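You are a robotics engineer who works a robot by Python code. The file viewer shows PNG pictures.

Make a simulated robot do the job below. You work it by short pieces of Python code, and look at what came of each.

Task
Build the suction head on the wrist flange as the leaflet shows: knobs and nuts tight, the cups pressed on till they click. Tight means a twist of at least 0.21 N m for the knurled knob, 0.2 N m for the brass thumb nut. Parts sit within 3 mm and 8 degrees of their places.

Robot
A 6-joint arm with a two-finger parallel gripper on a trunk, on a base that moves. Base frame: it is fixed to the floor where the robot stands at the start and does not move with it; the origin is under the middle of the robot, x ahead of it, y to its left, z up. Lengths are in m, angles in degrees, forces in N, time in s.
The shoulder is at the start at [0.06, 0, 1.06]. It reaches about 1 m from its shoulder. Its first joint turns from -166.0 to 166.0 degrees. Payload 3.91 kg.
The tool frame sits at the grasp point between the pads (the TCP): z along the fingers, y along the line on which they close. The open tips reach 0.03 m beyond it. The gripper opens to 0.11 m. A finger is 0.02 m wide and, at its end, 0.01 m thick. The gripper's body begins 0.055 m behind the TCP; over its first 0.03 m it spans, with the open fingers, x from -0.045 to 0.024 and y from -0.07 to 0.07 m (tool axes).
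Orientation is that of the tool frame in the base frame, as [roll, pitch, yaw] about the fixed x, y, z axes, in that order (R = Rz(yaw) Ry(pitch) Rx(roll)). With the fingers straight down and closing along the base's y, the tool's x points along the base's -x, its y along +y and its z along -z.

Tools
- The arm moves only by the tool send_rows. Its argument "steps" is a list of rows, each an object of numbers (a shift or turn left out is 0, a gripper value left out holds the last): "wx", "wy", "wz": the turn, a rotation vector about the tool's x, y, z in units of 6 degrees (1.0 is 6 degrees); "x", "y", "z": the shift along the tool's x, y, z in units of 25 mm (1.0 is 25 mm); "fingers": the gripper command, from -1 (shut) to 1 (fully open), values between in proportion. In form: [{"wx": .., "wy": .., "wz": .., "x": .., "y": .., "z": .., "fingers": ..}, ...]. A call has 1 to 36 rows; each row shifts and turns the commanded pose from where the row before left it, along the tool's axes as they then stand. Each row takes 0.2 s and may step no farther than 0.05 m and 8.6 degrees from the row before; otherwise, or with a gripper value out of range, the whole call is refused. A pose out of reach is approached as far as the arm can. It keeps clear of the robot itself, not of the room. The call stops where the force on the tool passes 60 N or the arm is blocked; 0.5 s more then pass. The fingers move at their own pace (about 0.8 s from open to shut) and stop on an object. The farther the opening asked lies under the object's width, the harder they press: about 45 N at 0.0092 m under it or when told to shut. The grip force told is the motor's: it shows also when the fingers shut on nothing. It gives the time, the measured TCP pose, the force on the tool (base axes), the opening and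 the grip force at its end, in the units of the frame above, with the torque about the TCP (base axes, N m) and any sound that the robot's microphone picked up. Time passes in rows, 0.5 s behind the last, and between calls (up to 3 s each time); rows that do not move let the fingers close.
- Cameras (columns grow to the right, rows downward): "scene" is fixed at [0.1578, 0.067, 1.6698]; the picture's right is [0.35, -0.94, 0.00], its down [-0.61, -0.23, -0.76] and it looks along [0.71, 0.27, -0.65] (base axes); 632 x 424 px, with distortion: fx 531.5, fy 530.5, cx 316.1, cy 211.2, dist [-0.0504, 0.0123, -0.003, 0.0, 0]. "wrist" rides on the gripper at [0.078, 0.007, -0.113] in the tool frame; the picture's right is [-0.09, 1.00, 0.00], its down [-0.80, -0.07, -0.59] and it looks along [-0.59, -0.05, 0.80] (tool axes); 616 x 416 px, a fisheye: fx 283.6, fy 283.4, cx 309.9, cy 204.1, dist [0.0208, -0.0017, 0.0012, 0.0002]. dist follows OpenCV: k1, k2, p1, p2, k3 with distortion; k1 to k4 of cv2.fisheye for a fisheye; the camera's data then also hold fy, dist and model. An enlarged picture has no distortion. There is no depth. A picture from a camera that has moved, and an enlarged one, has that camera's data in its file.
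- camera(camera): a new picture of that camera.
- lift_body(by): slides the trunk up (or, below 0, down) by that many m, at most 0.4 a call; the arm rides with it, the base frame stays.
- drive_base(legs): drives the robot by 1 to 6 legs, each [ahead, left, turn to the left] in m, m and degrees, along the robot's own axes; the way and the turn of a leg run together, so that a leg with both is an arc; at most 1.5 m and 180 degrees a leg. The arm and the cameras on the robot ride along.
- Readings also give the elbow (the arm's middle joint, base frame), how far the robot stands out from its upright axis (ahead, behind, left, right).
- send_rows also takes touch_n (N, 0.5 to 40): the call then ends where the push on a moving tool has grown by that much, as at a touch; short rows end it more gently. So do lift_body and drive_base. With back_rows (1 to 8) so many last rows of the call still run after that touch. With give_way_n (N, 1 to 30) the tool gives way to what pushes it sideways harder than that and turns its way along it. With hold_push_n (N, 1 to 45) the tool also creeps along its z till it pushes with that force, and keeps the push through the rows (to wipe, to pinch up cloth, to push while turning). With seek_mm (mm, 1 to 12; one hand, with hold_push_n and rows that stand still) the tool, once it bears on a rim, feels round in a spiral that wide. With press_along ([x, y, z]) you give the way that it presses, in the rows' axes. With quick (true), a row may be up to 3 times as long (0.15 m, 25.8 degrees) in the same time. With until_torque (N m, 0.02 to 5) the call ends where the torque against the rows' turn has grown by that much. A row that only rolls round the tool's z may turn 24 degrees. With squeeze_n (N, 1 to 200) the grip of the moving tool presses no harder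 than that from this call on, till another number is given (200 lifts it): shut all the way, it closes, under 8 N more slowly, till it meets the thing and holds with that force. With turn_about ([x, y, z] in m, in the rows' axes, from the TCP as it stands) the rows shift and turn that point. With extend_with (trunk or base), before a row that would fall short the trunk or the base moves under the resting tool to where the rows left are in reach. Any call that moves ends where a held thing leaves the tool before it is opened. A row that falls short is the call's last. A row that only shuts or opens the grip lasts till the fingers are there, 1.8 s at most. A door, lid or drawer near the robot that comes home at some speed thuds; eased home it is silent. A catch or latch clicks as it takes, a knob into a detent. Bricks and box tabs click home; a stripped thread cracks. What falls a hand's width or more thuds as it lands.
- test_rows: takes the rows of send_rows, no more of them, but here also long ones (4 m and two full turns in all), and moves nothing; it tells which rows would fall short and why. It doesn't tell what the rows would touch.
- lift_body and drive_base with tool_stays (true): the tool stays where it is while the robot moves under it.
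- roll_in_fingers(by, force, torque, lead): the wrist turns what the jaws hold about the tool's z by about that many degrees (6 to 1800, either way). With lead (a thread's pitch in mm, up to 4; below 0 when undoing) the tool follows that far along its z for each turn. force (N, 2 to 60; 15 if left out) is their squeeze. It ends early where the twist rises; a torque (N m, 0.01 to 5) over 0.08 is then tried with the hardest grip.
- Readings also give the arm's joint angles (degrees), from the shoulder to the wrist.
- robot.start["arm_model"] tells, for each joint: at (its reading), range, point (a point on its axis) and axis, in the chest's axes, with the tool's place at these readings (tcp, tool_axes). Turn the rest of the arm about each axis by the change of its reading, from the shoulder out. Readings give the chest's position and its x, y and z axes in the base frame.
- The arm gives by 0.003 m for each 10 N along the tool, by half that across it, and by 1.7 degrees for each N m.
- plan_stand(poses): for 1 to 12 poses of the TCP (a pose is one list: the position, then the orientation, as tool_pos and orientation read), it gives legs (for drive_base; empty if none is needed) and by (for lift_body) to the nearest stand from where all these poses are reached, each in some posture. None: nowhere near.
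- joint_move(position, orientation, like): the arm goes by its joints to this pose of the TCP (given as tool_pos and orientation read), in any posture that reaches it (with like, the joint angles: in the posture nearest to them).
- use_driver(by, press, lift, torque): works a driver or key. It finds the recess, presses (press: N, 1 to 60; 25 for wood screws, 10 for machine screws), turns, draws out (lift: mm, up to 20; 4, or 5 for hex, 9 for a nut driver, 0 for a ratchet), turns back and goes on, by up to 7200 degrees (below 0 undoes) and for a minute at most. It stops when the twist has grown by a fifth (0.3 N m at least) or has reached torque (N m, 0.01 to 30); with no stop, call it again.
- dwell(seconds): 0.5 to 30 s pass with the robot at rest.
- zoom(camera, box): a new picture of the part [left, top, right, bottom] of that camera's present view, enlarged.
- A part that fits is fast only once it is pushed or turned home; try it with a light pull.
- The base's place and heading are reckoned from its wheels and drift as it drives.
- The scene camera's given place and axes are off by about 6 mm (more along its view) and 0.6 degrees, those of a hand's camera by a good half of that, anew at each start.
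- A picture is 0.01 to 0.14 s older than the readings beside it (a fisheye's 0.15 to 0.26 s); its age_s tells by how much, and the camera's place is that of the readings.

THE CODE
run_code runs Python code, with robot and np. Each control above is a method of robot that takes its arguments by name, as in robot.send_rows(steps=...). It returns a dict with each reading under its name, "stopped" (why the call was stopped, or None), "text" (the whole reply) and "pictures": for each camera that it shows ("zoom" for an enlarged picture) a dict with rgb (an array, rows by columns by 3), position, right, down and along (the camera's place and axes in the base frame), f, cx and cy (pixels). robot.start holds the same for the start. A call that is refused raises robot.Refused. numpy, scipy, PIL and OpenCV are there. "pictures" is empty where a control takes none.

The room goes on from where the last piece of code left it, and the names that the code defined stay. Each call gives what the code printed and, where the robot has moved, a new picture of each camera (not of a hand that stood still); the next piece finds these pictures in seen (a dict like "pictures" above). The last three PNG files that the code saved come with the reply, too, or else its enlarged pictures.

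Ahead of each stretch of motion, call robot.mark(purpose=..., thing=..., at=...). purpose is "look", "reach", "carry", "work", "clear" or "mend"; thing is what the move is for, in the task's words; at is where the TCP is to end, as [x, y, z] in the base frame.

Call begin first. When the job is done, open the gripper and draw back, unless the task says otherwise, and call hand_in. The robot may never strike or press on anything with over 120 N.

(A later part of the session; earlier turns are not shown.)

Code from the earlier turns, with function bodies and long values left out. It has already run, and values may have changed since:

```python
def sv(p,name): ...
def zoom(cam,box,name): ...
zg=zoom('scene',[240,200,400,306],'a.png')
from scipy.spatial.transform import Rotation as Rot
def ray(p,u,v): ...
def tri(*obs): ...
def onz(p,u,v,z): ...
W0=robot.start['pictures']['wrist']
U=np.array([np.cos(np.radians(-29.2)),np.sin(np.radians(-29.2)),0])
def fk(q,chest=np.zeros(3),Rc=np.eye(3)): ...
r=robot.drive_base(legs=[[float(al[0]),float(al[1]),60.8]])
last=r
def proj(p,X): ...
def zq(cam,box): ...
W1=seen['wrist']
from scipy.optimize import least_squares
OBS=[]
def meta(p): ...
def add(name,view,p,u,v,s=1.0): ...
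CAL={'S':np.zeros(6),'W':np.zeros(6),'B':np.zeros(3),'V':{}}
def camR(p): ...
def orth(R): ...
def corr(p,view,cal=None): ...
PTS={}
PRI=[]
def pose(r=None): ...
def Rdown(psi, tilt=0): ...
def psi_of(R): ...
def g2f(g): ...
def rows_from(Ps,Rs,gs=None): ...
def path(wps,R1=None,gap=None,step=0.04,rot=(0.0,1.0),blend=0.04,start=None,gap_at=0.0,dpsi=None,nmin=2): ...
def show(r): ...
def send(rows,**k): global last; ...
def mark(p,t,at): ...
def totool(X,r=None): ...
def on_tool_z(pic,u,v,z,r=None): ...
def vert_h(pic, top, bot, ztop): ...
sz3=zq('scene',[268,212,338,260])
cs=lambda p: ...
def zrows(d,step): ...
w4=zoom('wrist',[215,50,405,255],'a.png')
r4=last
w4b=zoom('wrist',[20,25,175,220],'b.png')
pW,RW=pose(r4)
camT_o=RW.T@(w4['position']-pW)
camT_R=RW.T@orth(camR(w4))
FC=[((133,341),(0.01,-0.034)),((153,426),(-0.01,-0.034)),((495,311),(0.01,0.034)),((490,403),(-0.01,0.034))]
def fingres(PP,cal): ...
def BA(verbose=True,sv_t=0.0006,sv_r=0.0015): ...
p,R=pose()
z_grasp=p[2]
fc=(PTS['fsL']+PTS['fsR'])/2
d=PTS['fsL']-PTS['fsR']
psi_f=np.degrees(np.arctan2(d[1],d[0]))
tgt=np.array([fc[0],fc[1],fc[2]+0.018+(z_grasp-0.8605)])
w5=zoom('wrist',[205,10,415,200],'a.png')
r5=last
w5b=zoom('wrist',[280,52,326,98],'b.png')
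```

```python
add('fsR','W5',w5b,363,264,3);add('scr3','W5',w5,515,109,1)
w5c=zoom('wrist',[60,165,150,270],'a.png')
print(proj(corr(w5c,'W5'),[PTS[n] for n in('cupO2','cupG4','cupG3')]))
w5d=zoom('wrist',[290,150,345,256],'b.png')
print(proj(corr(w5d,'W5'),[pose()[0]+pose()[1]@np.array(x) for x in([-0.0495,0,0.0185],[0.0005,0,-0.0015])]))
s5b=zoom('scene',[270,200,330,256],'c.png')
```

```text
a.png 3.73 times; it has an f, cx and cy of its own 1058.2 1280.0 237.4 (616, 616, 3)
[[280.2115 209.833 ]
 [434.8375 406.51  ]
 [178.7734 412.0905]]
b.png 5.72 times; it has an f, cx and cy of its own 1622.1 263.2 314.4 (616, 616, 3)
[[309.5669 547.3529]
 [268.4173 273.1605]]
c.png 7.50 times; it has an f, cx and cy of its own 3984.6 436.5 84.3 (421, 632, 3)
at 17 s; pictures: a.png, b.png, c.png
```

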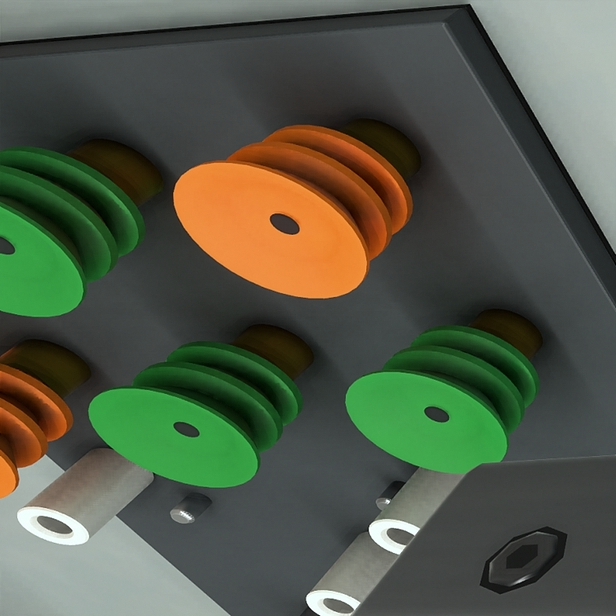

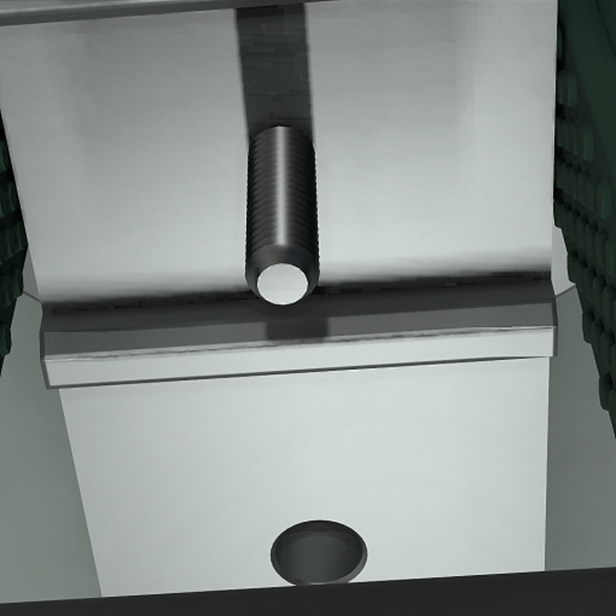

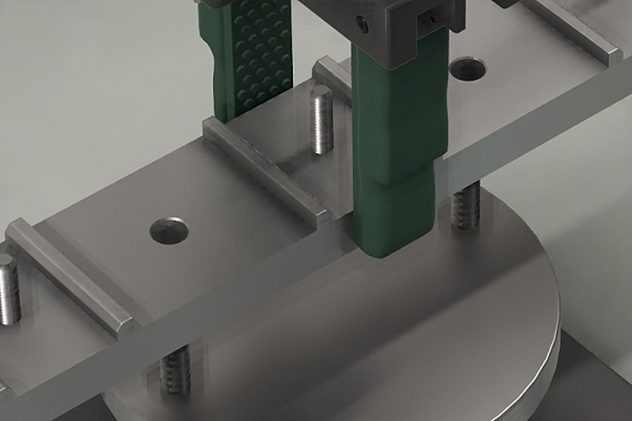

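```python
add('hR5','W5',w5b,315.5,338.7,1);add('hL5','W5',w5d,319,552.5,1);add('sM5','W5',w5d,282,284,1)
add('hL5','S',s5b,169,230.5,1);add('hR5','S',s5b,468,68.5,1);add('sM5','S',s5b,320,90,1.5)
add('fsL','S',sz3,122,272.5,1);add('fsR','S',sz3,464,80,1)
for n,a in [('cupO2',(284.5,223.5)),('cupG4',(436.5,414)),('cupG3',(186.5,429)),('sp6',(54,526))]: add(n,'W5',w5c,*a,s=1)
PRI.append(lambda P,c:[(np.linalg.norm(P['hL5']-P['hR5'])-np.linalg.norm(P['holeL']-P['holeR']))/0.0002])
BA(verbose=['fsL','fsR','hL5','hR5','sM5','holeL','holeR','cupO2','cupG4','cupG3','sp6'])
print('shift L',PTS['fsL']-PTS['hL5'],'R',PTS['fsR']-PTS['hR5'])
print(totool(PTS['hL5']),totool(PTS['hR5']))
```

```text
S [ 0.0003 -0.0042  0.0138 -0.0046  0.0052  0.0007] 
W [-0.0012 -0.0008  0.0092 -0.0025 -0.0027 -0.0017] sd [0.0005 0.0006 0.001  0.0018 0.0017 0.002 ] 
B [-0.0056 -0.0003 -0.0197] rms 0.48022896361327916 priors [ 0.1  1.1 -0.2  0.3 -0.3 -0.2  0. ]
W2 [-0.2  0.1 -0.   0.4  0.  -1.4]
W3 [ 0.2 -0.5  0.2 -0.1 -0.2  0.6]
W4 [-0.2  0.2  0.2  0.3  0.  -0. ]
W5 [ 0.4 -0.3  0.1 -0.8 -0.1 -0.4]
holeL [0.5667 0.5098 0.8748] sd [0.7 0.7 0.9]
holeR [0.6522 0.4586 0.8748] sd [0.6 0.6 1. ]
sp6 [0.9589 0.7698 0.8947] sd [1.2 1.6 1.5]
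cupO2 [0.9715 0.5848 0.9029] sd [0.9 1.  1.3]
cupG4 [0.9185 0.6166 0.903 ] sd [0.9 1.  1.3]
cupG3 [0.9544 0.677  0.9026] sd [1.  1.3 1.4]
fsL [0.8469 0.3854 0.9431] sd [0.6 0.6 1.1]
fsR [0.9324 0.3341 0.9433] sd [0.7 0.7 1.1]
hR5 [0.9351 0.3347 0.9736] sd [0.7 0.7 1.1]
hL5 [0.8495 0.386  0.9736] sd [0.6 0.6 1. ]
sM5 [0.8921 0.3606 0.9936] sd [0.7 0.7 1.1]
bad fsL S [-1.1663 -3.0336]
shift L [-0.0026 -0.0006 -0.0306] R [-0.0027 -0.0006 -0.0303]
[-0.0494  0.0013  0.0183] [0.0504 0.0015 0.0182]
at 17 s; pictures: none, as the robot has not moved
```

```python
def shift(dw,n=2,gap=None,dpsi=0):
    p,R=pose();d=R.T@np.array(dw,float)/0.025/n
    rows=[dict(x=float(d[0]),y=float(d[1]),z=float(d[2]),wz=-dpsi/6/n) for _ in range(n)]
    if gap is not None: rows[0]['fingers']=g2f(gap)
    return rows
p5,_=pose()
mark('carry','rail',p5+[-0.0027,-0.0006,-0.040])
send(shift([-0.0027,-0.0006,-0.013],3))
print(pose()[0]-p5)
w6=zoom('wrist',[280,52,326,98],'a.png')
s6=zoom('scene',[270,205,330,256],'b.png')
```

```text
t 17.9 p [0.8891 0.3601 0.9795] psi -210.80 z [-0.0015  0.0009 -1.    ] F [-0.3, 1.2, -5.3] T [-0.01, 0.02, 0.0] gap 0.0477 44.9 j [2.4, 22.1, 0.0, 113.6, 0.1, 44.3, -91.2] stop: None
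   > joints allow a turn about the tool's z of: [260.0, -80.0]
[-0.0035 -0.0017 -0.0124]
a.png 8.10 times; it has an f, cx and cy of its own 2297.9 369.9 1439.2 (616, 616, 3)
b.png 8.24 times; it has an f, cx and cy of its own 4377.2 448.4 51.1 (421, 632, 3)
at 18 s; pictures: scene, wrist, a.png, b.png
```

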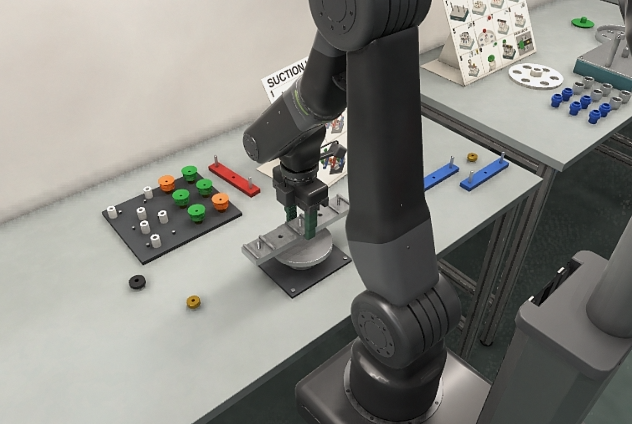

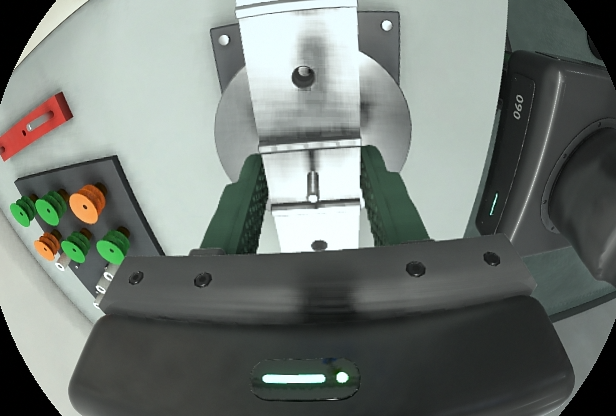

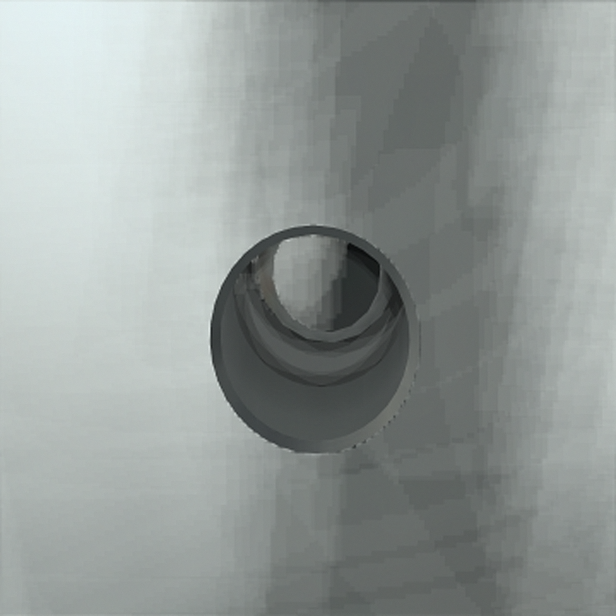

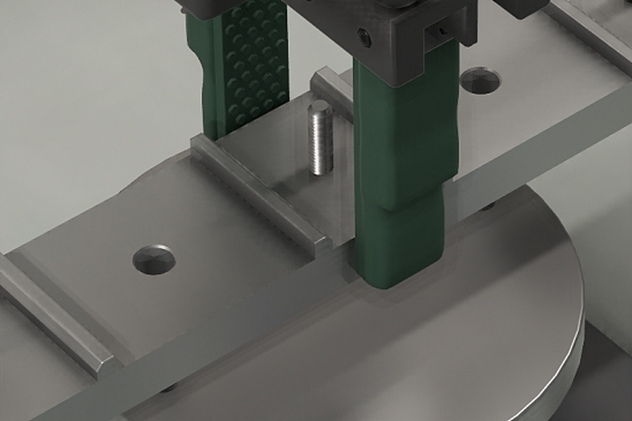

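```python
print(on_tool_z(w6,326.5,273,0.0363),on_tool_z(w6,315.5,338.7,0.0182), on_tool_z(w6,272,273,0.0363))
print(onz(cs(s6),154,260,0.9612),onz(cs(s6),480.5,80,0.9612),PTS['fsL'],PTS['fsR'])
```

```text
[0.051  0.0006 0.0363] [0.0512 0.0004 0.0182] [ 0.0513 -0.0024  0.0363]
[0.8464 0.3856 0.9612] [0.9321 0.3341 0.9612] [0.8469 0.3854 0.9431] [0.9324 0.3341 0.9433]
at 18 s; pictures: none, as the robot has not moved
```

```python
p6,_=pose()
send(zrows(0.008,0.002)+zrows(0.016,0.004)+zrows(0.008,0.002),touch_n=7)
print(pose()[0]-p6)
s7=zoom('scene',[240,200,360,280],'b.png')
```

```text
t 20.6 p [0.8885 0.36   0.9529] psi -210.80 z [ 0.  0. -1.] F [1.6, 0.0, -4.9] T [-0.01, -0.05, 0.03] gap 0.0477 44.9 j [2.3, 25.7, 0.0, 115.2, 0.0, 39.1, -91.0] stop: stopped in row 11: the force on the tool changed by as much as was asked; the commanded pose now lies on the row's line, as far along as the tool got
   > joints allow a turn about the tool's z of: [260.0, -80.0]
   > stopped in row 11: the force on the tool changed by as much as was asked; the commanded pose now lies on the row's line, as far along as the tool got
[-0.0006 -0.0001 -0.0266]
b.png 5.24 times; it has an f, cx and cy of its own 2785.4 400.4 58.9 (421, 632, 3)
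at 21 s; pictures: scene, wrist, b.png
```

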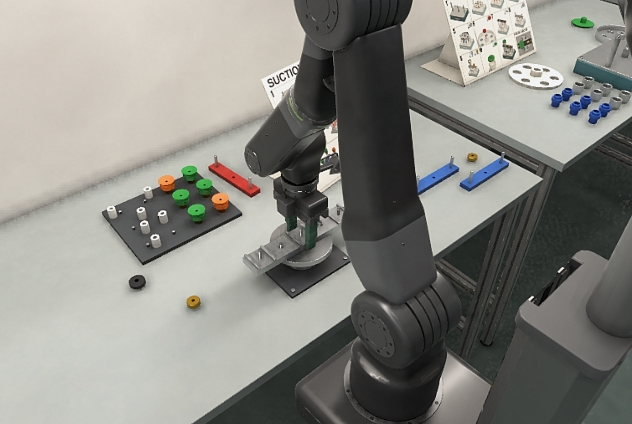

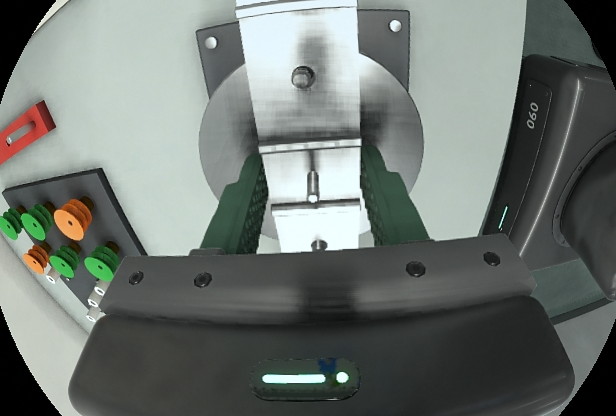

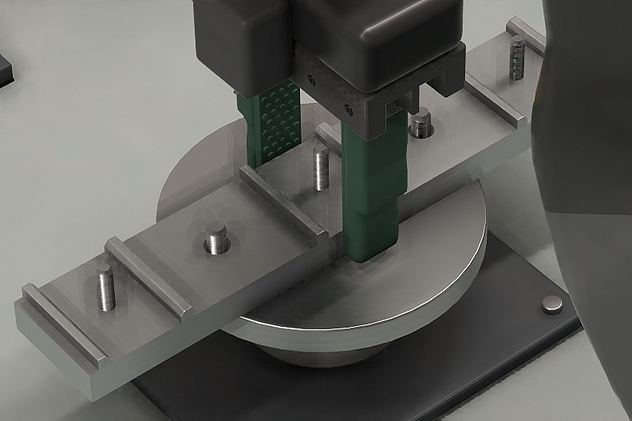

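```python
r7=last
k1=zoom('scene',[122,270,152,292],'a.png')
n1=zoom('scene',[179,291,209,313],'b.png')
for n,z_ in (('knob1',k1),('nut1',n1)):
    dist=(PTS[n]-cs(z_)['position'])@cs(z_)['along'];print(n,'mm/px',1000*dist/z_['f'],proj(cs(z_),PTS[n]))
add('knob2','S',zg,457,38,1);add('nut2','S',zg,568,158,1)
for n,uv in(('knob2',(104,107)),('nut2',(96,36))): add(n,'W1',W1,*uv,s=0.7)
print(onz(cs(zg),457,38,0.876),onz(cs(zg),568,158,0.8755),onz(corr(W1,'W1'),104,107,0.876),onz(corr(W1,'W1'),96,36,0.876))
w7=zoom('wrist',[195,10,420,256],'c.png')
```

```text
a.png 15.20 times; it has an f, cx and cy of its own 8077.8 3058.4 -863.8 (421, 632, 3)
b.png 15.20 times; it has an f, cx and cy of its own 8077.8 2181.3 -1181.7 (421, 632, 3)
knob1 mm/px 0.12966672119675496 [[313.4994 198.7524]]
nut1 mm/px 0.12504829313842225 [[300.4016 185.4821]]
[1.0696 0.2932 0.876 ] [0.9929 0.2088 0.8755] [1.0634 0.2955 0.876 ] [0.9883 0.2118 0.876 ]
c.png 2.06 times; it has an f, cx and cy of its own 583.0 314.9 502.0 (616, 616, 3)
at 21 s; pictures: a.png, b.png, c.png
```

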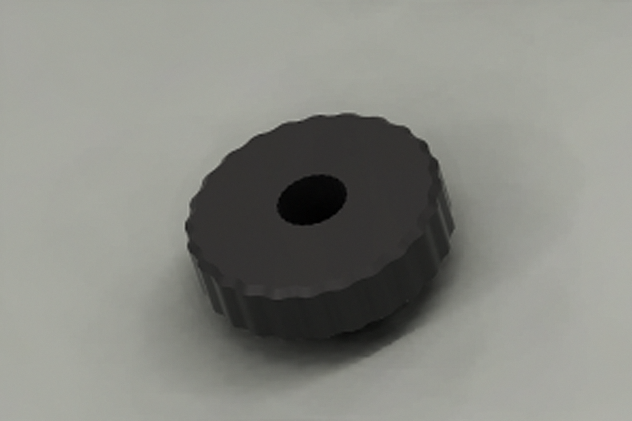

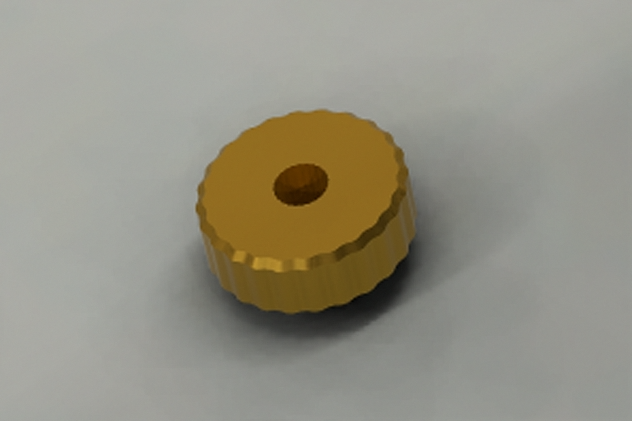

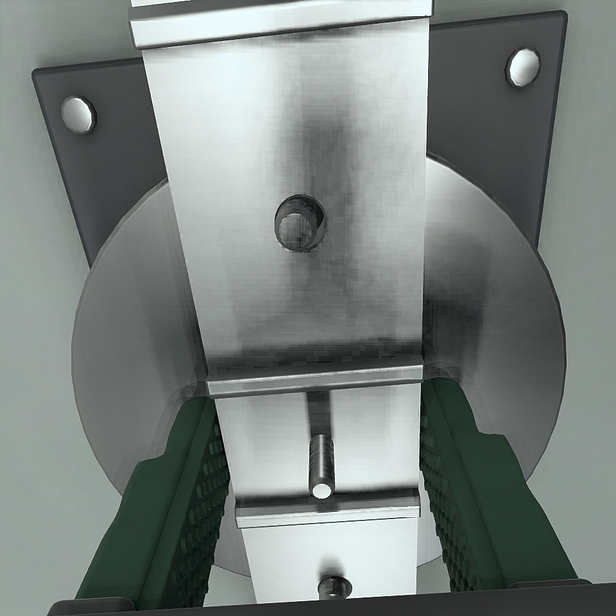

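```python
add('fsR','W7',w7,296.5,229,1.5);add('scr3','W7',w7,523,67.5,1);add('rM','W7',w7,322,490.5,1);add('rM','S',s7,320.5,150,1)
add('scr4','W7',w7,77,115,1);add('scr4','W5',w5,92.5,154.5,1);add('fsL','S',s7,216,229,1);add('fsR','S',s7,421,112,1)
p,R=pose()
mark('clear','rail',p+[0,0,0.05])
send([dict(fingers=g2f(0.060)),dict()])
k=PTS['knob1'];ZB=0.8605
tgt=np.array([k[0],k[1],ZB+0.0075+0.03+0.022])
mark('reach','knurled knob',[k[0],k[1],ZB+0.0375])
send(path([p+[0,0,0.06],[k[0],k[1],0.99],tgt],Rdown(149.2),gap=0.05,gap_at=0.4,blend=0.05));print(tgt)
def zat(X,half,name=None,cam='wrist',view='cur'):
    pic=robot.camera(camera=cam)['pictures'][cam]
    u,v=proj(corr(pic,'S' if cam=='scene' else view),X)[0];H,Wd=pic['rgb'].shape[:2]
    hx=half*(1.5 if cam=='scene' else 1)
    z=zq(cam,[max(0,u-hx),max(0,v-half),min(Wd,u+hx),min(H,v+half)])
    if name: sv(z,name)
    return z
w8=zat(k,55,'a.png');print(proj(corr(w8,'cur'),k))
```

```text
t 21.6 p [0.8873 0.3584 0.9536] psi -210.80 z [ 0.  0. -1.] F [-0.1, -0.3, 0.9] T [-0.01, 0.0, 0.02] gap 0.0597 0.2 j [2.3, 25.6, 0.0, 115.3, 0.0, 39.1, -91.0] stop: None
   > mean force: [0.41, 0.48, -0.64]
   > joints allow a turn about the tool's z of: [260.0, -80.0]
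t 25.3 p [0.7162 0.6418 0.921 ] psi -210.70 z [ 0.0003  0.0039 -1.    ] F [0.1, -0.2, 0.9] T [-0.02, 0.02, -0.04] gap 0.0498 0.1 j [-30.3, 46.5, 0.0, 82.4, -0.1, 50.7, -58.4] stop: None
   > joints allow a turn about the tool's z of: [230.0, -110.0]
[0.7164 0.6442 0.92  ]
[[307.7443 320.5901]]
at 25 s; pictures: scene, wrist, a.png
```

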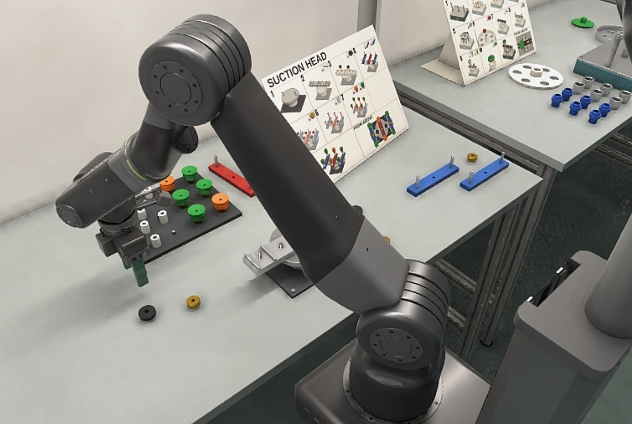

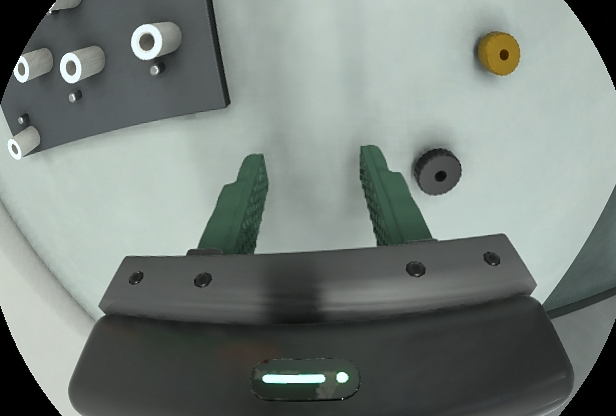

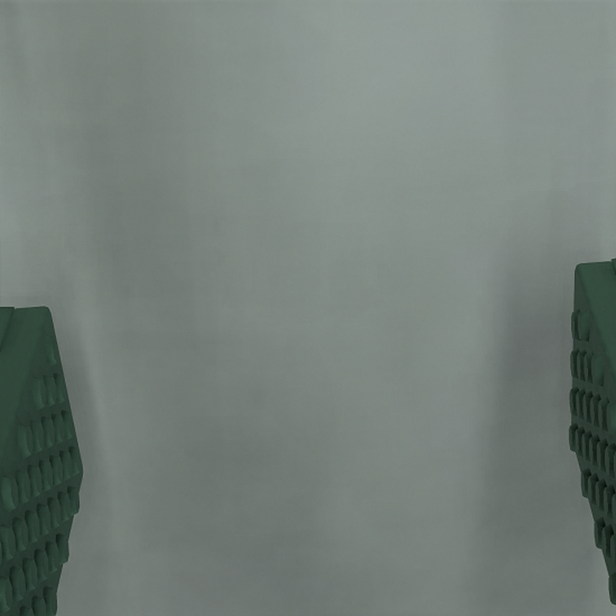

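```python
Wc=seen['wrist'];Sc=seen['scene']
ka=onz(corr(Wc,'cur'),440,176,0.876);kb=onz(cs(Sc),147,311,0.876);print(ka,kb,ka-k)
w8=zat(ka,40,'a.png');s8=zat(kb,14,'b.png',cam='scene')
w8b=zoom('wrist',[0,0,240,170],'c.png')
print(proj(corr(w8,'cur'),ka),proj(cs(s8),kb))
```

```text
[0.6571 0.583  0.876 ] [0.6564 0.5827 0.876 ] [-0.0593 -0.0612 -0.0002]
c.png 1.07 times; it has an f, cx and cy of its own 304.8 653.4 653.4 (616, 616, 3)
[[278.8492 322.1691]] [[317.233  209.7587]]
at 25 s; pictures: a.png, b.png, c.png
```

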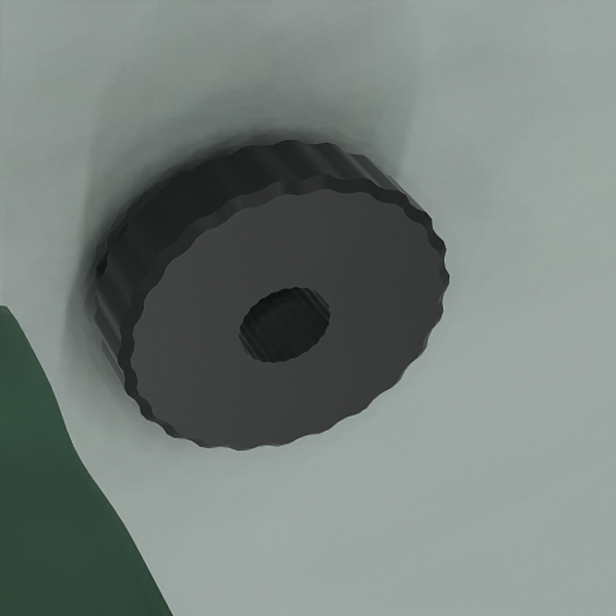

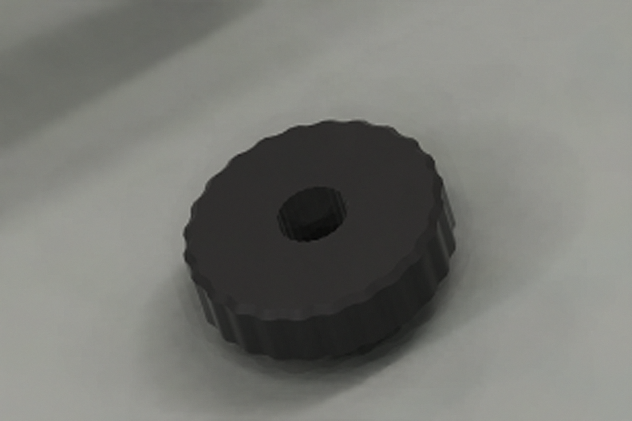

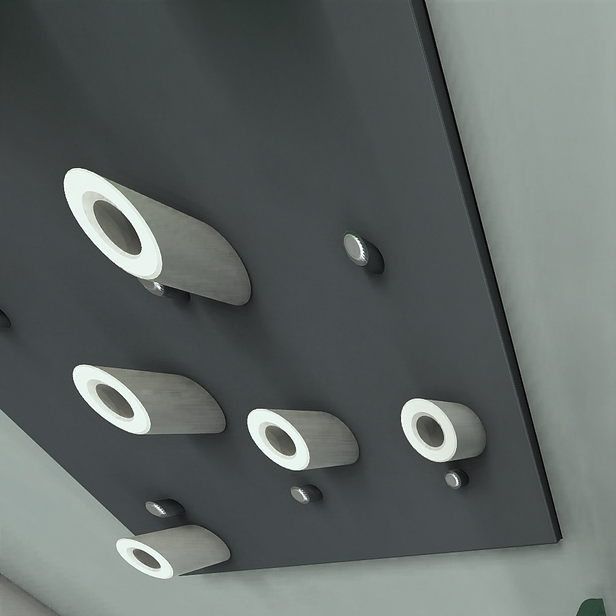

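```python
add('knob1b','W8',w8,284.5,325,1.2);add('knob1b','S',s8,312,214,2)
for n,a in [('sp1',(429,431)),('sp2',(279.5,440)),('sp3',(113,400)),('sp4',(145,558.5)),('sp5',(116,226))]: add(n,'W8',w8b,*a,s=1)
BA(verbose=['knob1b','fsL','fsR','rM','sp1','sp2','sp3','sp4','sp5','sp6','knob2','nut2'])
k=PTS['knob1b'];p,R=pose()
tgt=np.array([k[0],k[1],ZB+0.0375+0.012])
mark('reach','knurled knob',[k[0],k[1],ZB+0.0375])
send(path([[k[0],k[1],0.923],tgt],Rdown(149.2),blend=0.012,step=0.025));print(tgt)
w9=zat(k,55,'a.png');print(proj(corr(w9,'cur'),k),totool(k))
```

```text
S [ 0.0045 -0.0047  0.0157 -0.0066  0.0017  0.0036] 
W [-0.0008 -0.0011  0.0094 -0.0028 -0.0036 -0.0023] sd [0.0005 0.0006 0.001  0.0016 0.0015 0.0017] 
B [-0.0043  0.0005 -0.0191] rms 0.5890853267464299 priors [ 0.5  1.6 -0.2  0.6 -0.5 -0.1  0.1]
W4 [ 0.1  0.4  0.4  0.5 -0.1 -0.1]
W5 [ 0.4 -0.3 -0.2 -0.7 -0.3 -0.5]
W7 [ 0.1 -0.9 -0.1 -0.9 -0.2  0.3]
W8 [-1.   0.2 -0.2 -0.1  0.8  0.3]
sp1 [0.8218 0.6639 0.8947] sd [0.8 0.9 1.2]
sp2 [0.8514 0.7095 0.8951] sd [0.9 1.2 1.3]
sp3 [0.8876 0.741  0.8958] sd [1.2 1.4 1.5]
sp4 [0.8702 0.8083 0.8951] sd [1.3 1.9 1.6]
sp5 [0.8945 0.6901 0.8947] sd [1.1 1.1 1.4]
sp6 [0.9591 0.7699 0.8946] sd [1.1 1.4 1.4]
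fsL [0.8471 0.3853 0.9422] sd [0.6 0.6 1.1]
fsR [0.9324 0.334  0.9425] sd [0.6 0.7 1.1]
knob2 [1.0683 0.294  0.874 ] sd [2.3 1.  2.4]
nut2 [0.992  0.2098 0.8735] sd [1.4 1.  1.7]
rM [0.8881 0.3594 0.9534] sd [0.7 0.7 1.1]
knob1b [0.656  0.5827 0.8765] sd [0.7 0.7 1.1]
bad fsL S [-1.1747 -2.637 ]
bad knob2 W1 [-2.626   1.2507]
t 26.9 p [0.6584 0.5846 0.9104] psi -210.70 z [-0.0021 -0.0069 -1.    ] F [0.0, 0.1, 0.6] T [0.0, 0.0, -0.01] gap 0.0498 0.1 j [-37.3, 42.7, 0.0, 93.4, 0.2, 44.1, -51.5] stop: None
   > joints allow a turn about the tool's z of: [220.0, -120.0]
[0.656  0.5827 0.91  ]
[[302.8131 318.3841]] [-0.0011  0.0026  0.0339]
at 27 s; pictures: scene, wrist, a.png
```

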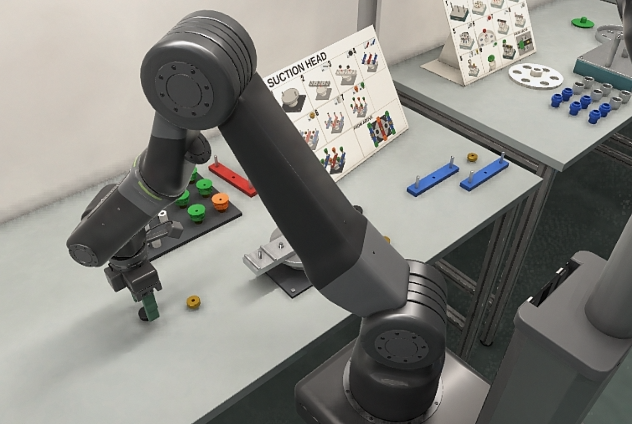

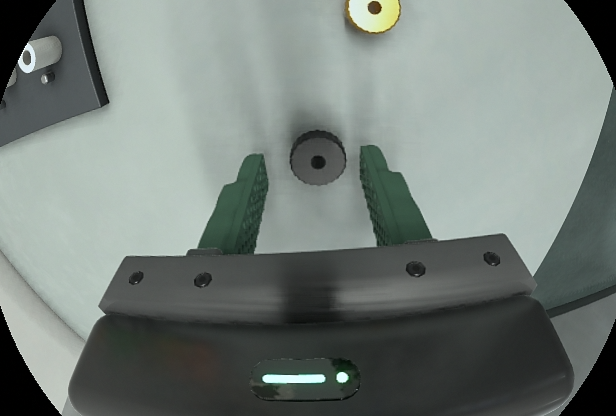

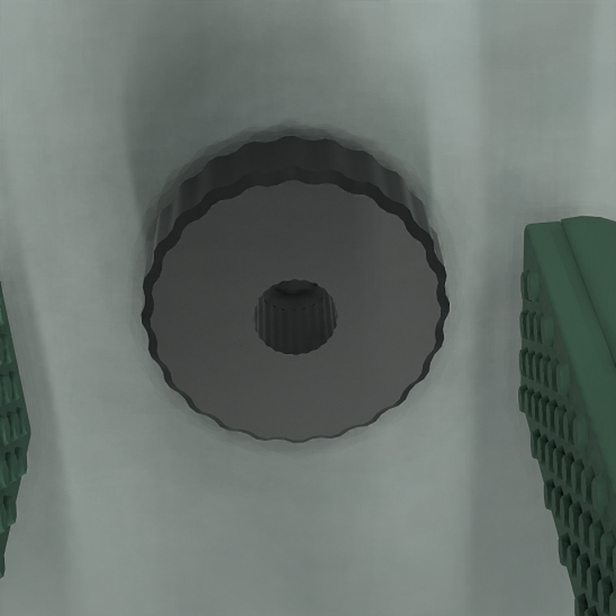

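```python
for rr,w in [(robot.start,W0),(r,W1),(r4,w4),(r5,w5),(r7,w7),(last,w9)]:
    p,R=pose(rr);Rc=np.array(rr['chest axes']).T
    P,RR,_=fk(rr['joint angles'],np.array(rr['chest position']),Rc)
    print(R.T@(w['position']-p),np.degrees(Rot.from_matrix(camT_R.T@R.T@orth(camR(w))).as_rotvec()).round(2),'fk',RR.T@(w['position']-P),rr['chest position'],rr['robot x, y, heading'])
for i in range(3):
    q=robot.camera(camera='wrist');print(q['pictures']['wrist']['position'],q['text'],q.keys())
```

```text
[ 0.0792  0.0065 -0.1126] [ 0.01 -0.04  0.05] fk [ 0.0777  0.0064 -0.1117] [0.0, 0.0011, 1.0611] [-0.0019, 0.0022, 0.0]
[ 0.0783  0.0065 -0.1137] [ 0.05  0.09 -0.01] fk [ 0.079   0.0061 -0.1131] [0.6294, 0.0619, 1.0591] [0.6279, 0.061, 60.4]
[ 0.0793  0.0079 -0.1128] [-0.  0. -0.] fk [ 0.0796  0.0064 -0.1121] [0.6277, 0.0612, 1.0605] [0.6279, 0.061, 60.4]
[ 0.0782  0.0082 -0.1132] [-0.01  0.09 -0.04] fk [ 0.078   0.0058 -0.112 ] [0.6291, 0.0609, 1.0606] [0.6279, 0.061, 60.4]
[ 0.0784  0.0065 -0.1134] [-0.08  0.11 -0.07] fk [ 0.0781  0.005  -0.1127] [0.6293, 0.061, 1.0605] [0.6279, 0.061, 60.4]
[ 0.0782  0.0061 -0.1122] [-0.15 -0.07  0.11] fk [ 0.0786  0.0069 -0.1128] [0.6284, 0.0622, 1.0595] [0.6279, 0.061, 60.4]
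[0.7227 0.5402 1.0228] taken dict_keys(['stopped', 'text', 'taken', 'pictures'])
[0.7227 0.5402 1.0228] taken dict_keys(['stopped', 'text', 'taken', 'pictures'])
[0.7227 0.5402 1.0228] taken dict_keys(['stopped', 'text', 'taken', 'pictures'])
at 27 s; pictures: none, as the robot has not moved
```

```python
CH=np.array([0.6287,0.0613,1.0603]);RCH=Rot.from_euler('z',60.5,degrees=True).as_matrix()
Rs_=[]
for rr,w in [(r,W1),(r4,w4),(r5,w5),(r7,w7),(last,w9)]:
    P,RR,_=fk(rr['joint angles'],CH,RCH);p,R=pose(rr)
    print('cam-fk',RR.T@(w['position']-P),'pos-fk',p-P,np.degrees(Rot.from_matrix(camT_R.T@RR.T@orth(camR(w))).as_rotvec()).round(2))
    Rs_.append(R.T@orth(camR(w)))
camT_R=Rot.from_matrix(Rs_).mean().as_matrix();camT_o=np.array([0.0784,0.0067,-0.113]);print(camT_R)
BA(verbose=['knob1b','fsL','fsR','rM']);print(fingres.X)
def tool_ray(pic,u,v):
    _,d=ray(pic,u,v);c=np.linalg.solve(camR(pic),d)
    o=camT_o+camT_R@CAL['W'][:3];R=camT_R@Rot.from_rotvec(CAL['W'][3:]).as_matrix()
    return o,R@c
def tz(pic,u,v,z):
    o,d=tool_ray(pic,u,v);return o+d*(z-o[2])/d[2]
def cpose(pic):
    R=orth(camR(pic))@camT_R.T;return np.array(pic['position'])-R@camT_o,R
print(cpose(w9)[0],tz(w9,296,317,0.0339))
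```

```text
cam-fk [ 0.0781  0.0059 -0.1118] pos-fk [ 0.0006 -0.0001 -0.0019] [ 0.07  0.08 -0.02]
cam-fk [ 0.0788  0.0071 -0.112 ] pos-fk [ 0.      0.0008 -0.001 ] [0.04 0.04 0.03]
cam-fk [ 0.0785  0.0059 -0.112 ] pos-fk [ 0.0013  0.0015 -0.0012] [-0.01  0.24 -0.02]
cam-fk [ 0.0788  0.005  -0.1125] pos-fk [ 0.0011  0.0011 -0.0009] [-0.06  0.13 -0.06]
cam-fk [ 0.0779  0.0063 -0.1114] pos-fk [-0.0004 -0.0006 -0.001 ] [-0.04  0.15  0.09]
[[-0.0889 -0.8011 -0.5919]
 [ 0.996  -0.0708 -0.0537]
 [ 0.0011 -0.5944  0.8042]]
S [ 0.0043 -0.0041  0.0162 -0.0068  0.0014  0.0036] 
W [-0.0003 -0.0018  0.0098 -0.0028 -0.0035 -0.0026] sd [0.0004 0.0006 0.001  0.0016 0.0015 0.0017] 
B [-0.0037 -0.0005 -0.0191] rms 0.5810359441266103 priors [-0.1  0.6 -0.1  0.1 -0.5 -0.   0.1]
W4 [ 0.1  0.4  0.5  0.5 -0.  -0.2]
W5 [ 0.4 -0.2 -0.1 -0.7 -0.2 -0.5]
W7 [ 0.  -0.8 -0.1 -0.9 -0.1  0.3]
W8 [-1.2  0.2 -0.1 -0.1  0.9  0.3]
fsL [0.8471 0.3848 0.9416] sd [0.6 0.6 1.1]
fsR [0.9323 0.3335 0.9418] sd [0.6 0.6 1.1]
rM [0.8881 0.3589 0.9528] sd [0.6 0.7 1.1]
knob1b [0.656  0.5821 0.8759] sd [0.7 0.6 1.1]
bad fsL S [-1.2018 -2.6035]
[[ 0.0099 -0.0347  0.03  ]
 [-0.01   -0.035   0.03  ]
 [ 0.0101  0.0353  0.03  ]
 [-0.0103  0.0355  0.03  ]]
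[0.6585 0.5856 0.9098] [-0.      0.0034  0.0339]
at 27 s; pictures: none, as the robot has not moved
```

```python
def best(r=None):
    r=r or last
    p,R=pose(r);P,RR,_=fk(r['joint angles'],CH+[0.0004,0.0004,-0.001],RCH)
    ps=[p];Rs=[R]
    if abs(r['chest position'][2]-CH[2])<0.003: ps.append(P);Rs.append(RR)
    if 'wrist' in r['pictures']:
        a,b=cpose(r['pictures']['wrist']);ps.append(a);Rs.append(b)
    return np.mean(ps,0),Rot.from_matrix(Rs).mean().as_matrix()
CMD=list(best());print(CMD[0],CMD[1][:,2])
CMD[0]=0.5*(CMD[0]+np.array([0.656,0.5827,0.91])+np.array([0.0002,0.0024,-0.001]))
def apply_rows(p,R,rows):
    for w in rows:
        p=p+R@np.array([w.get('x',0),w.get('y',0),w.get('z',0)])*0.025
        R=R@Rot.from_rotvec(np.radians(6*np.array([w.get('wx',0),w.get('wy',0),w.get('wz',0)],float))).as_matrix()
    return p,R
def show(r):
    p,R=best(r)
    print('t',r['t'],'p',p,'psi %.2f'%((psi_of(R)+180)%360-180),'z',R[:2,2],'F',r['wrist_force'],'T',r['ft_torque'],'gap',r['finger_gap'],r['finger_force'],'j',r['joint angles'])
    known=('t:','tool_pos','orientation','wrist_force','ft_torque','finger_gap','finger_force','joint angles','elbow','trunk travel','robot x','stands out','chest ')
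    for l in r['text'].split('\n'):
        if not l.startswith(known): print('   >',l)
    if r['stopped'] and r['stopped'] not in r['text']: print('STOP',r['stopped'])
    if abs(r['chest position'][2]-CH[2])>0.003: print('   chest',r['chest position'])
def resync(gain=1.0):
    p,R=best();CMD[0]=CMD[0]+gain*(p-CMD[0]);CMD[1]=CMD[1]@Rot.from_rotvec(gain*Rot.from_matrix(CMD[1].T@R).as_rotvec()).as_matrix()
def send(rows,gain=0.25,**k):
    global last
    for i in range(0,len(rows),36):
        last=robot.send_rows(steps=rows[i:i+36],**k);show(last)
        CMD[0],CMD[1]=apply_rows(CMD[0],CMD[1],rows[i:i+36])
        e=best()[0]-CMD[0]
        if last['stopped'] or k.get('hold_push_n') or k.get('give_way_n') or np.linalg.norm(e)>0.004:
            print('   resync',e);resync(1.0)
            if last['stopped']: break
        else:
            print('   err mm',(e*1000).round(1));resync(gain)
    return last
def go(wps,R1=None,**k):
    sk={n:k.pop(n) for n in('touch_n','squeeze_n','back_rows') if n in k}
    return send(path(wps,R1,start=(CMD[0],CMD[1]),**k),**sk)
p,R=best();kw=p+R@np.array([0,0.0031,0.0339]);print(kw)
go([[kw[0],kw[1],ZB+0.0375]],Rdown(149.2),nmin=3)
w10=zat(kw,55,'a.png')
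```

```text
[0.6588 0.5851 0.9104] [-0.002  -0.0051 -1.    ]
[0.6572 0.5822 0.8765]
t 27.8 p [0.6574 0.5829 0.8977] psi 149.11 z [0.0034 0.0049] F [-1.1, 0.6, 0.7] T [0.04, 0.03, -0.01] gap 0.0498 0.1 j [-37.7, 43.7, 0.0, 94.6, -0.3, 41.4, -50.7]
   > joints allow a turn about the tool's z of: [220.0, -120.0]
   err mm [ 0.2  0.7 -0.3]
at 28 s; pictures: scene, wrist, a.png
```

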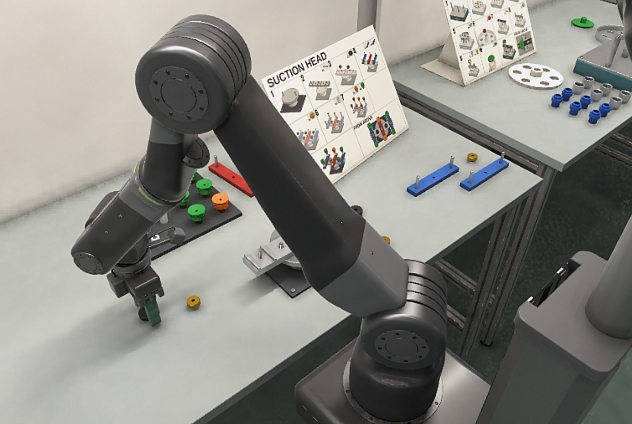

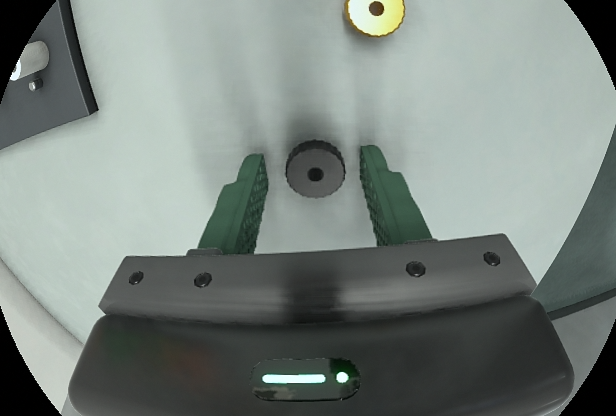

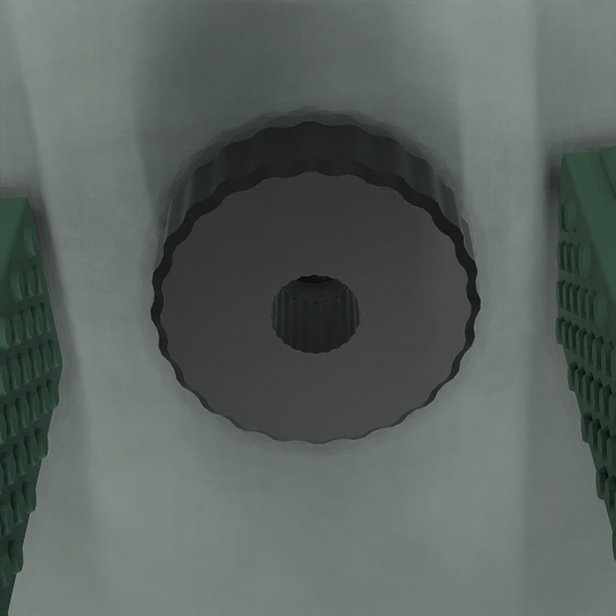

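```python
e=tz(w10,315.5,314,0.0217);print(e,np.linalg.norm(tz(w10,151,305,0.0227)-tz(w10,480,303,0.0227)))
if abs(e[0])<0.0012 and abs(e[1])<0.002:
    send([dict(fingers=-1)],gain=0.1)
    w11=zat(kw,55,'a.png')
```

```text
[-0.0004  0.0017  0.0217] 0.03147361480502154
t 28.9 p [0.6575 0.583  0.8979] psi 149.25 z [ 0.005 -0.   ] F [-0.3, -0.8, 0.1] T [0.0, -0.01, 0.02] gap 0.0308 45.2 j [-37.7, 43.7, 0.0, 94.4, -0.4, 41.9, -50.7]
   > mean force: [-0.18, 0.01, -0.07]
   > joints allow a turn about the tool's z of: [220.0, -120.0]
   err mm [ 0.2  0.6 -0.1]
at 29 s; pictures: scene, wrist, a.png
```

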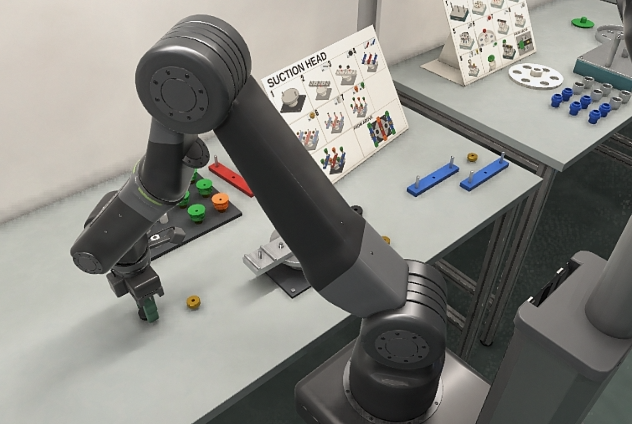

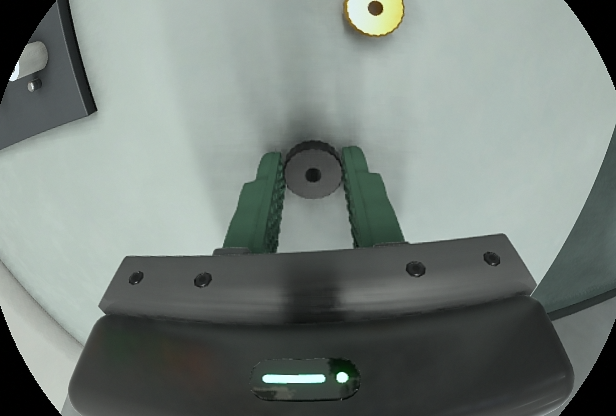

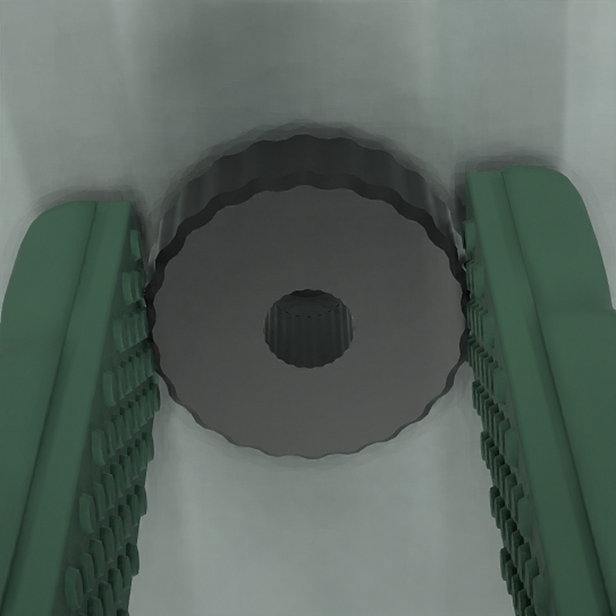

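```python
inh=tz(w11,309,329,0.022);print(inh)
p=CMD[0].copy();f=PTS['fsL'];R1=Rdown(149.2)
tgt=np.array([f[0],f[1],0.9425+0.010+0.0375])-R1@np.array([inh[0],inh[1],0])
mark('carry','knurled knob',tgt)
go([[p[0],p[1],1.01],[tgt[0],tgt[1],1.015],tgt],R1,blend=0.08);print(tgt)
w12=zoom('wrist',[200,0,420,256],'a.png')
s12=zat(f+[0,0,0.01],24,'b.png',cam='scene')
print(proj(corr(w12,'cur'),[PTS[n] for n in('rM','fsL','fsR','scr1','scr2')]),proj(cs(s12),[f,f+[0,0,0.01],f+[0,0,0.025]]))
```

```text
[-0.0009  0.0005  0.022 ]
t 31.6 p [0.8484 0.3817 0.9917] psi 149.25 z [ 0.0037 -0.0007] F [-0.3, 0.1, 0.3] T [-0.03, -0.01, 0.02] gap 0.0308 44.9 j [-5.8, 19.5, 0.0, 114.3, -0.3, 46.2, -82.7]
   > joints allow a turn about the tool's z of: [250.0, -90.0]
   err mm [ 0.2 -3.1  1.7]
[0.8481 0.3847 0.99  ]
a.png 1.95 times; it has an f, cx and cy of its own 552.9 307.6 508.4 (616, 616, 3)
[[295.1318 245.0262]
 [308.1346 408.0574]
 [266.3101 -40.3962]
 [181.2449 386.7889]
 [451.764  364.4237]] [[315.5753 238.39  ]
 [313.5383 205.9305]
 [310.4336 156.4587]]
at 32 s; pictures: scene, wrist, a.png, b.png
```

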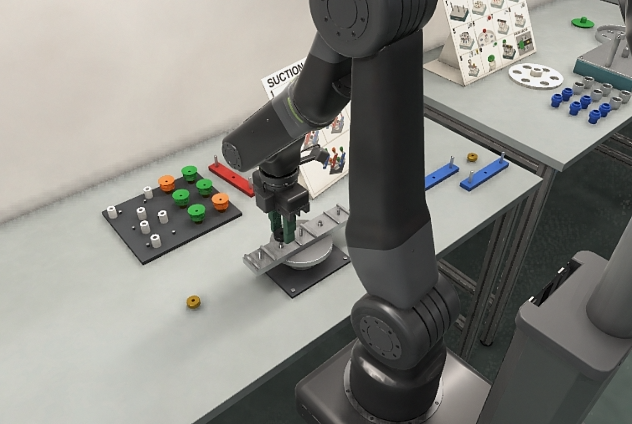

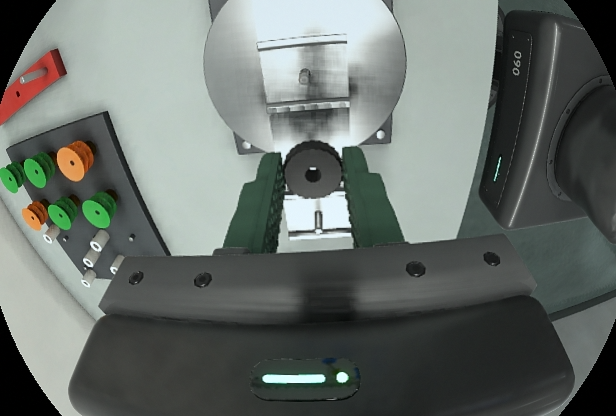

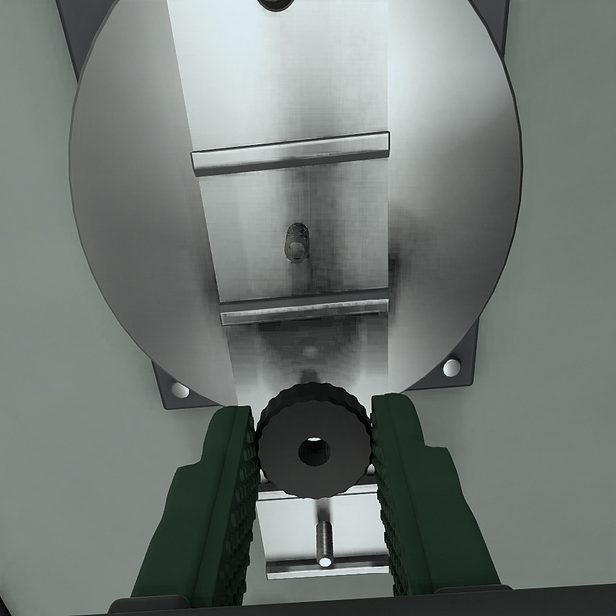

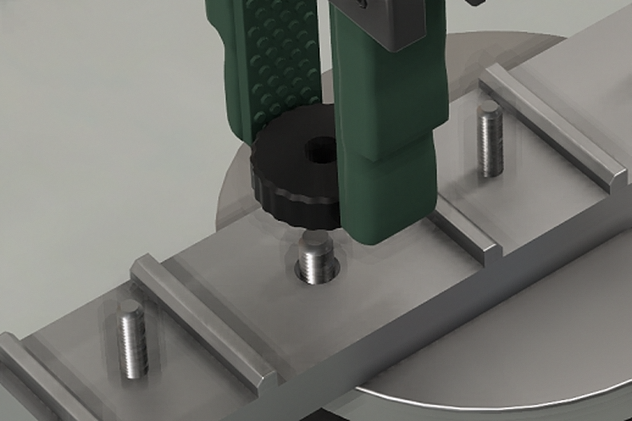

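```python
add('rM','W12',w12,296,249,1);add('scr1','W12',w12,179.5,390,1);add('scr2','W12',w12,451.5,368,1);add('rL','W12',w12,325,561.5,1)
add('rM','S',s12,487.5,106,1);add('rL','S',s12,128.5,305,1);add('fsL','S',s12,314.5,238,1)
add('k12','W12',w12,314.3,451.3,0.7);add('k12','S',s12,323,149.5,1.5)
OBS[:]=[o for o in OBS if not(o[0] in('fsL','fsR') and o[1]=='S' and o[2]['f']==zg['f'])]
BA(verbose=['fsL','fsR','rM','rL','k12'])
print(PTS['fsL']-PTS['k12'],(PTS['rM']+PTS['rL'])/2-PTS['k12'])
```

```text
S [ 0.0044 -0.004   0.0164 -0.0068  0.001   0.0036] 
W [-0.0003 -0.0018  0.0098 -0.0025 -0.0033 -0.0028] sd [0.0004 0.0006 0.001  0.0016 0.0014 0.0017] 
B [-0.0035 -0.0005 -0.0191] rms 0.5564571786373353 priors [-0.1  0.7 -0.1  0.2 -0.4  0.1  0.1]
W4 [ 0.   0.5  0.5  0.5 -0.  -0.2]
W5 [ 0.2 -0.1 -0.1 -0.4 -0.1 -0.5]
W7 [-0.2 -0.7  0.1 -0.7  0.   0.3]
W8 [-1.2  0.2 -0.1 -0.   0.9  0.3]
fsL [0.8469 0.3849 0.9417] sd [0.6 0.5 1.1]
fsR [0.9321 0.3336 0.9419] sd [0.6 0.6 1.1]
rM [0.888  0.3588 0.9534] sd [0.6 0.6 1. ]
rL [0.8027 0.4096 0.9545] sd [0.6 0.6 1. ]
k12 [0.8475 0.3821 0.9691] sd [0.6 0.6 1. ]
[-0.0006  0.0028 -0.0274] [-0.0022  0.0021 -0.0152]
at 32 s; pictures: none, as the robot has not moved
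```

```python
def shift(dw,n=2,gap=None):
    d=CMD[1].T@np.array(dw,float)/0.025/n
    rows=[dict(x=float(d[0]),y=float(d[1]),z=float(d[2])) for _ in range(n)]
    if gap is not None: rows[0]['fingers']=g2f(gap)
    return rows
pa=best()[0]
mark('carry','knurled knob',pa+[-0.0007,0.0027,-0.014])
send(shift([-0.0007,0.0027,-0.009],3));print(best()[0]-pa)
w13=zoom('wrist',[200,0,420,256],'a.png')
s13=zat(f+[0,0,0.01],24,'b.png',cam='scene')
print(proj(cs(s13),[f,f+[0,0,0.0185]]))
```

```text
t 33.4 p [0.8465 0.3868 0.9826] psi 149.21 z [0.0043 0.001 ] F [0.3, -0.5, -0.2] T [0.01, 0.01, 0.01] gap 0.0308 45.0 j [-6.5, 21.0, 0.0, 114.5, -0.3, 44.3, -81.9]
   > joints allow a turn about the tool's z of: [250.0, -90.0]
   err mm [-1.   0.1  1.2]
[-0.0018  0.0051 -0.0091]
a.png 1.95 times; it has an f, cx and cy of its own 552.9 307.6 508.4 (616, 616, 3)
[[315.7606 246.8862]
 [311.9493 186.4951]]
at 33 s; pictures: scene, wrist, a.png, b.png
```

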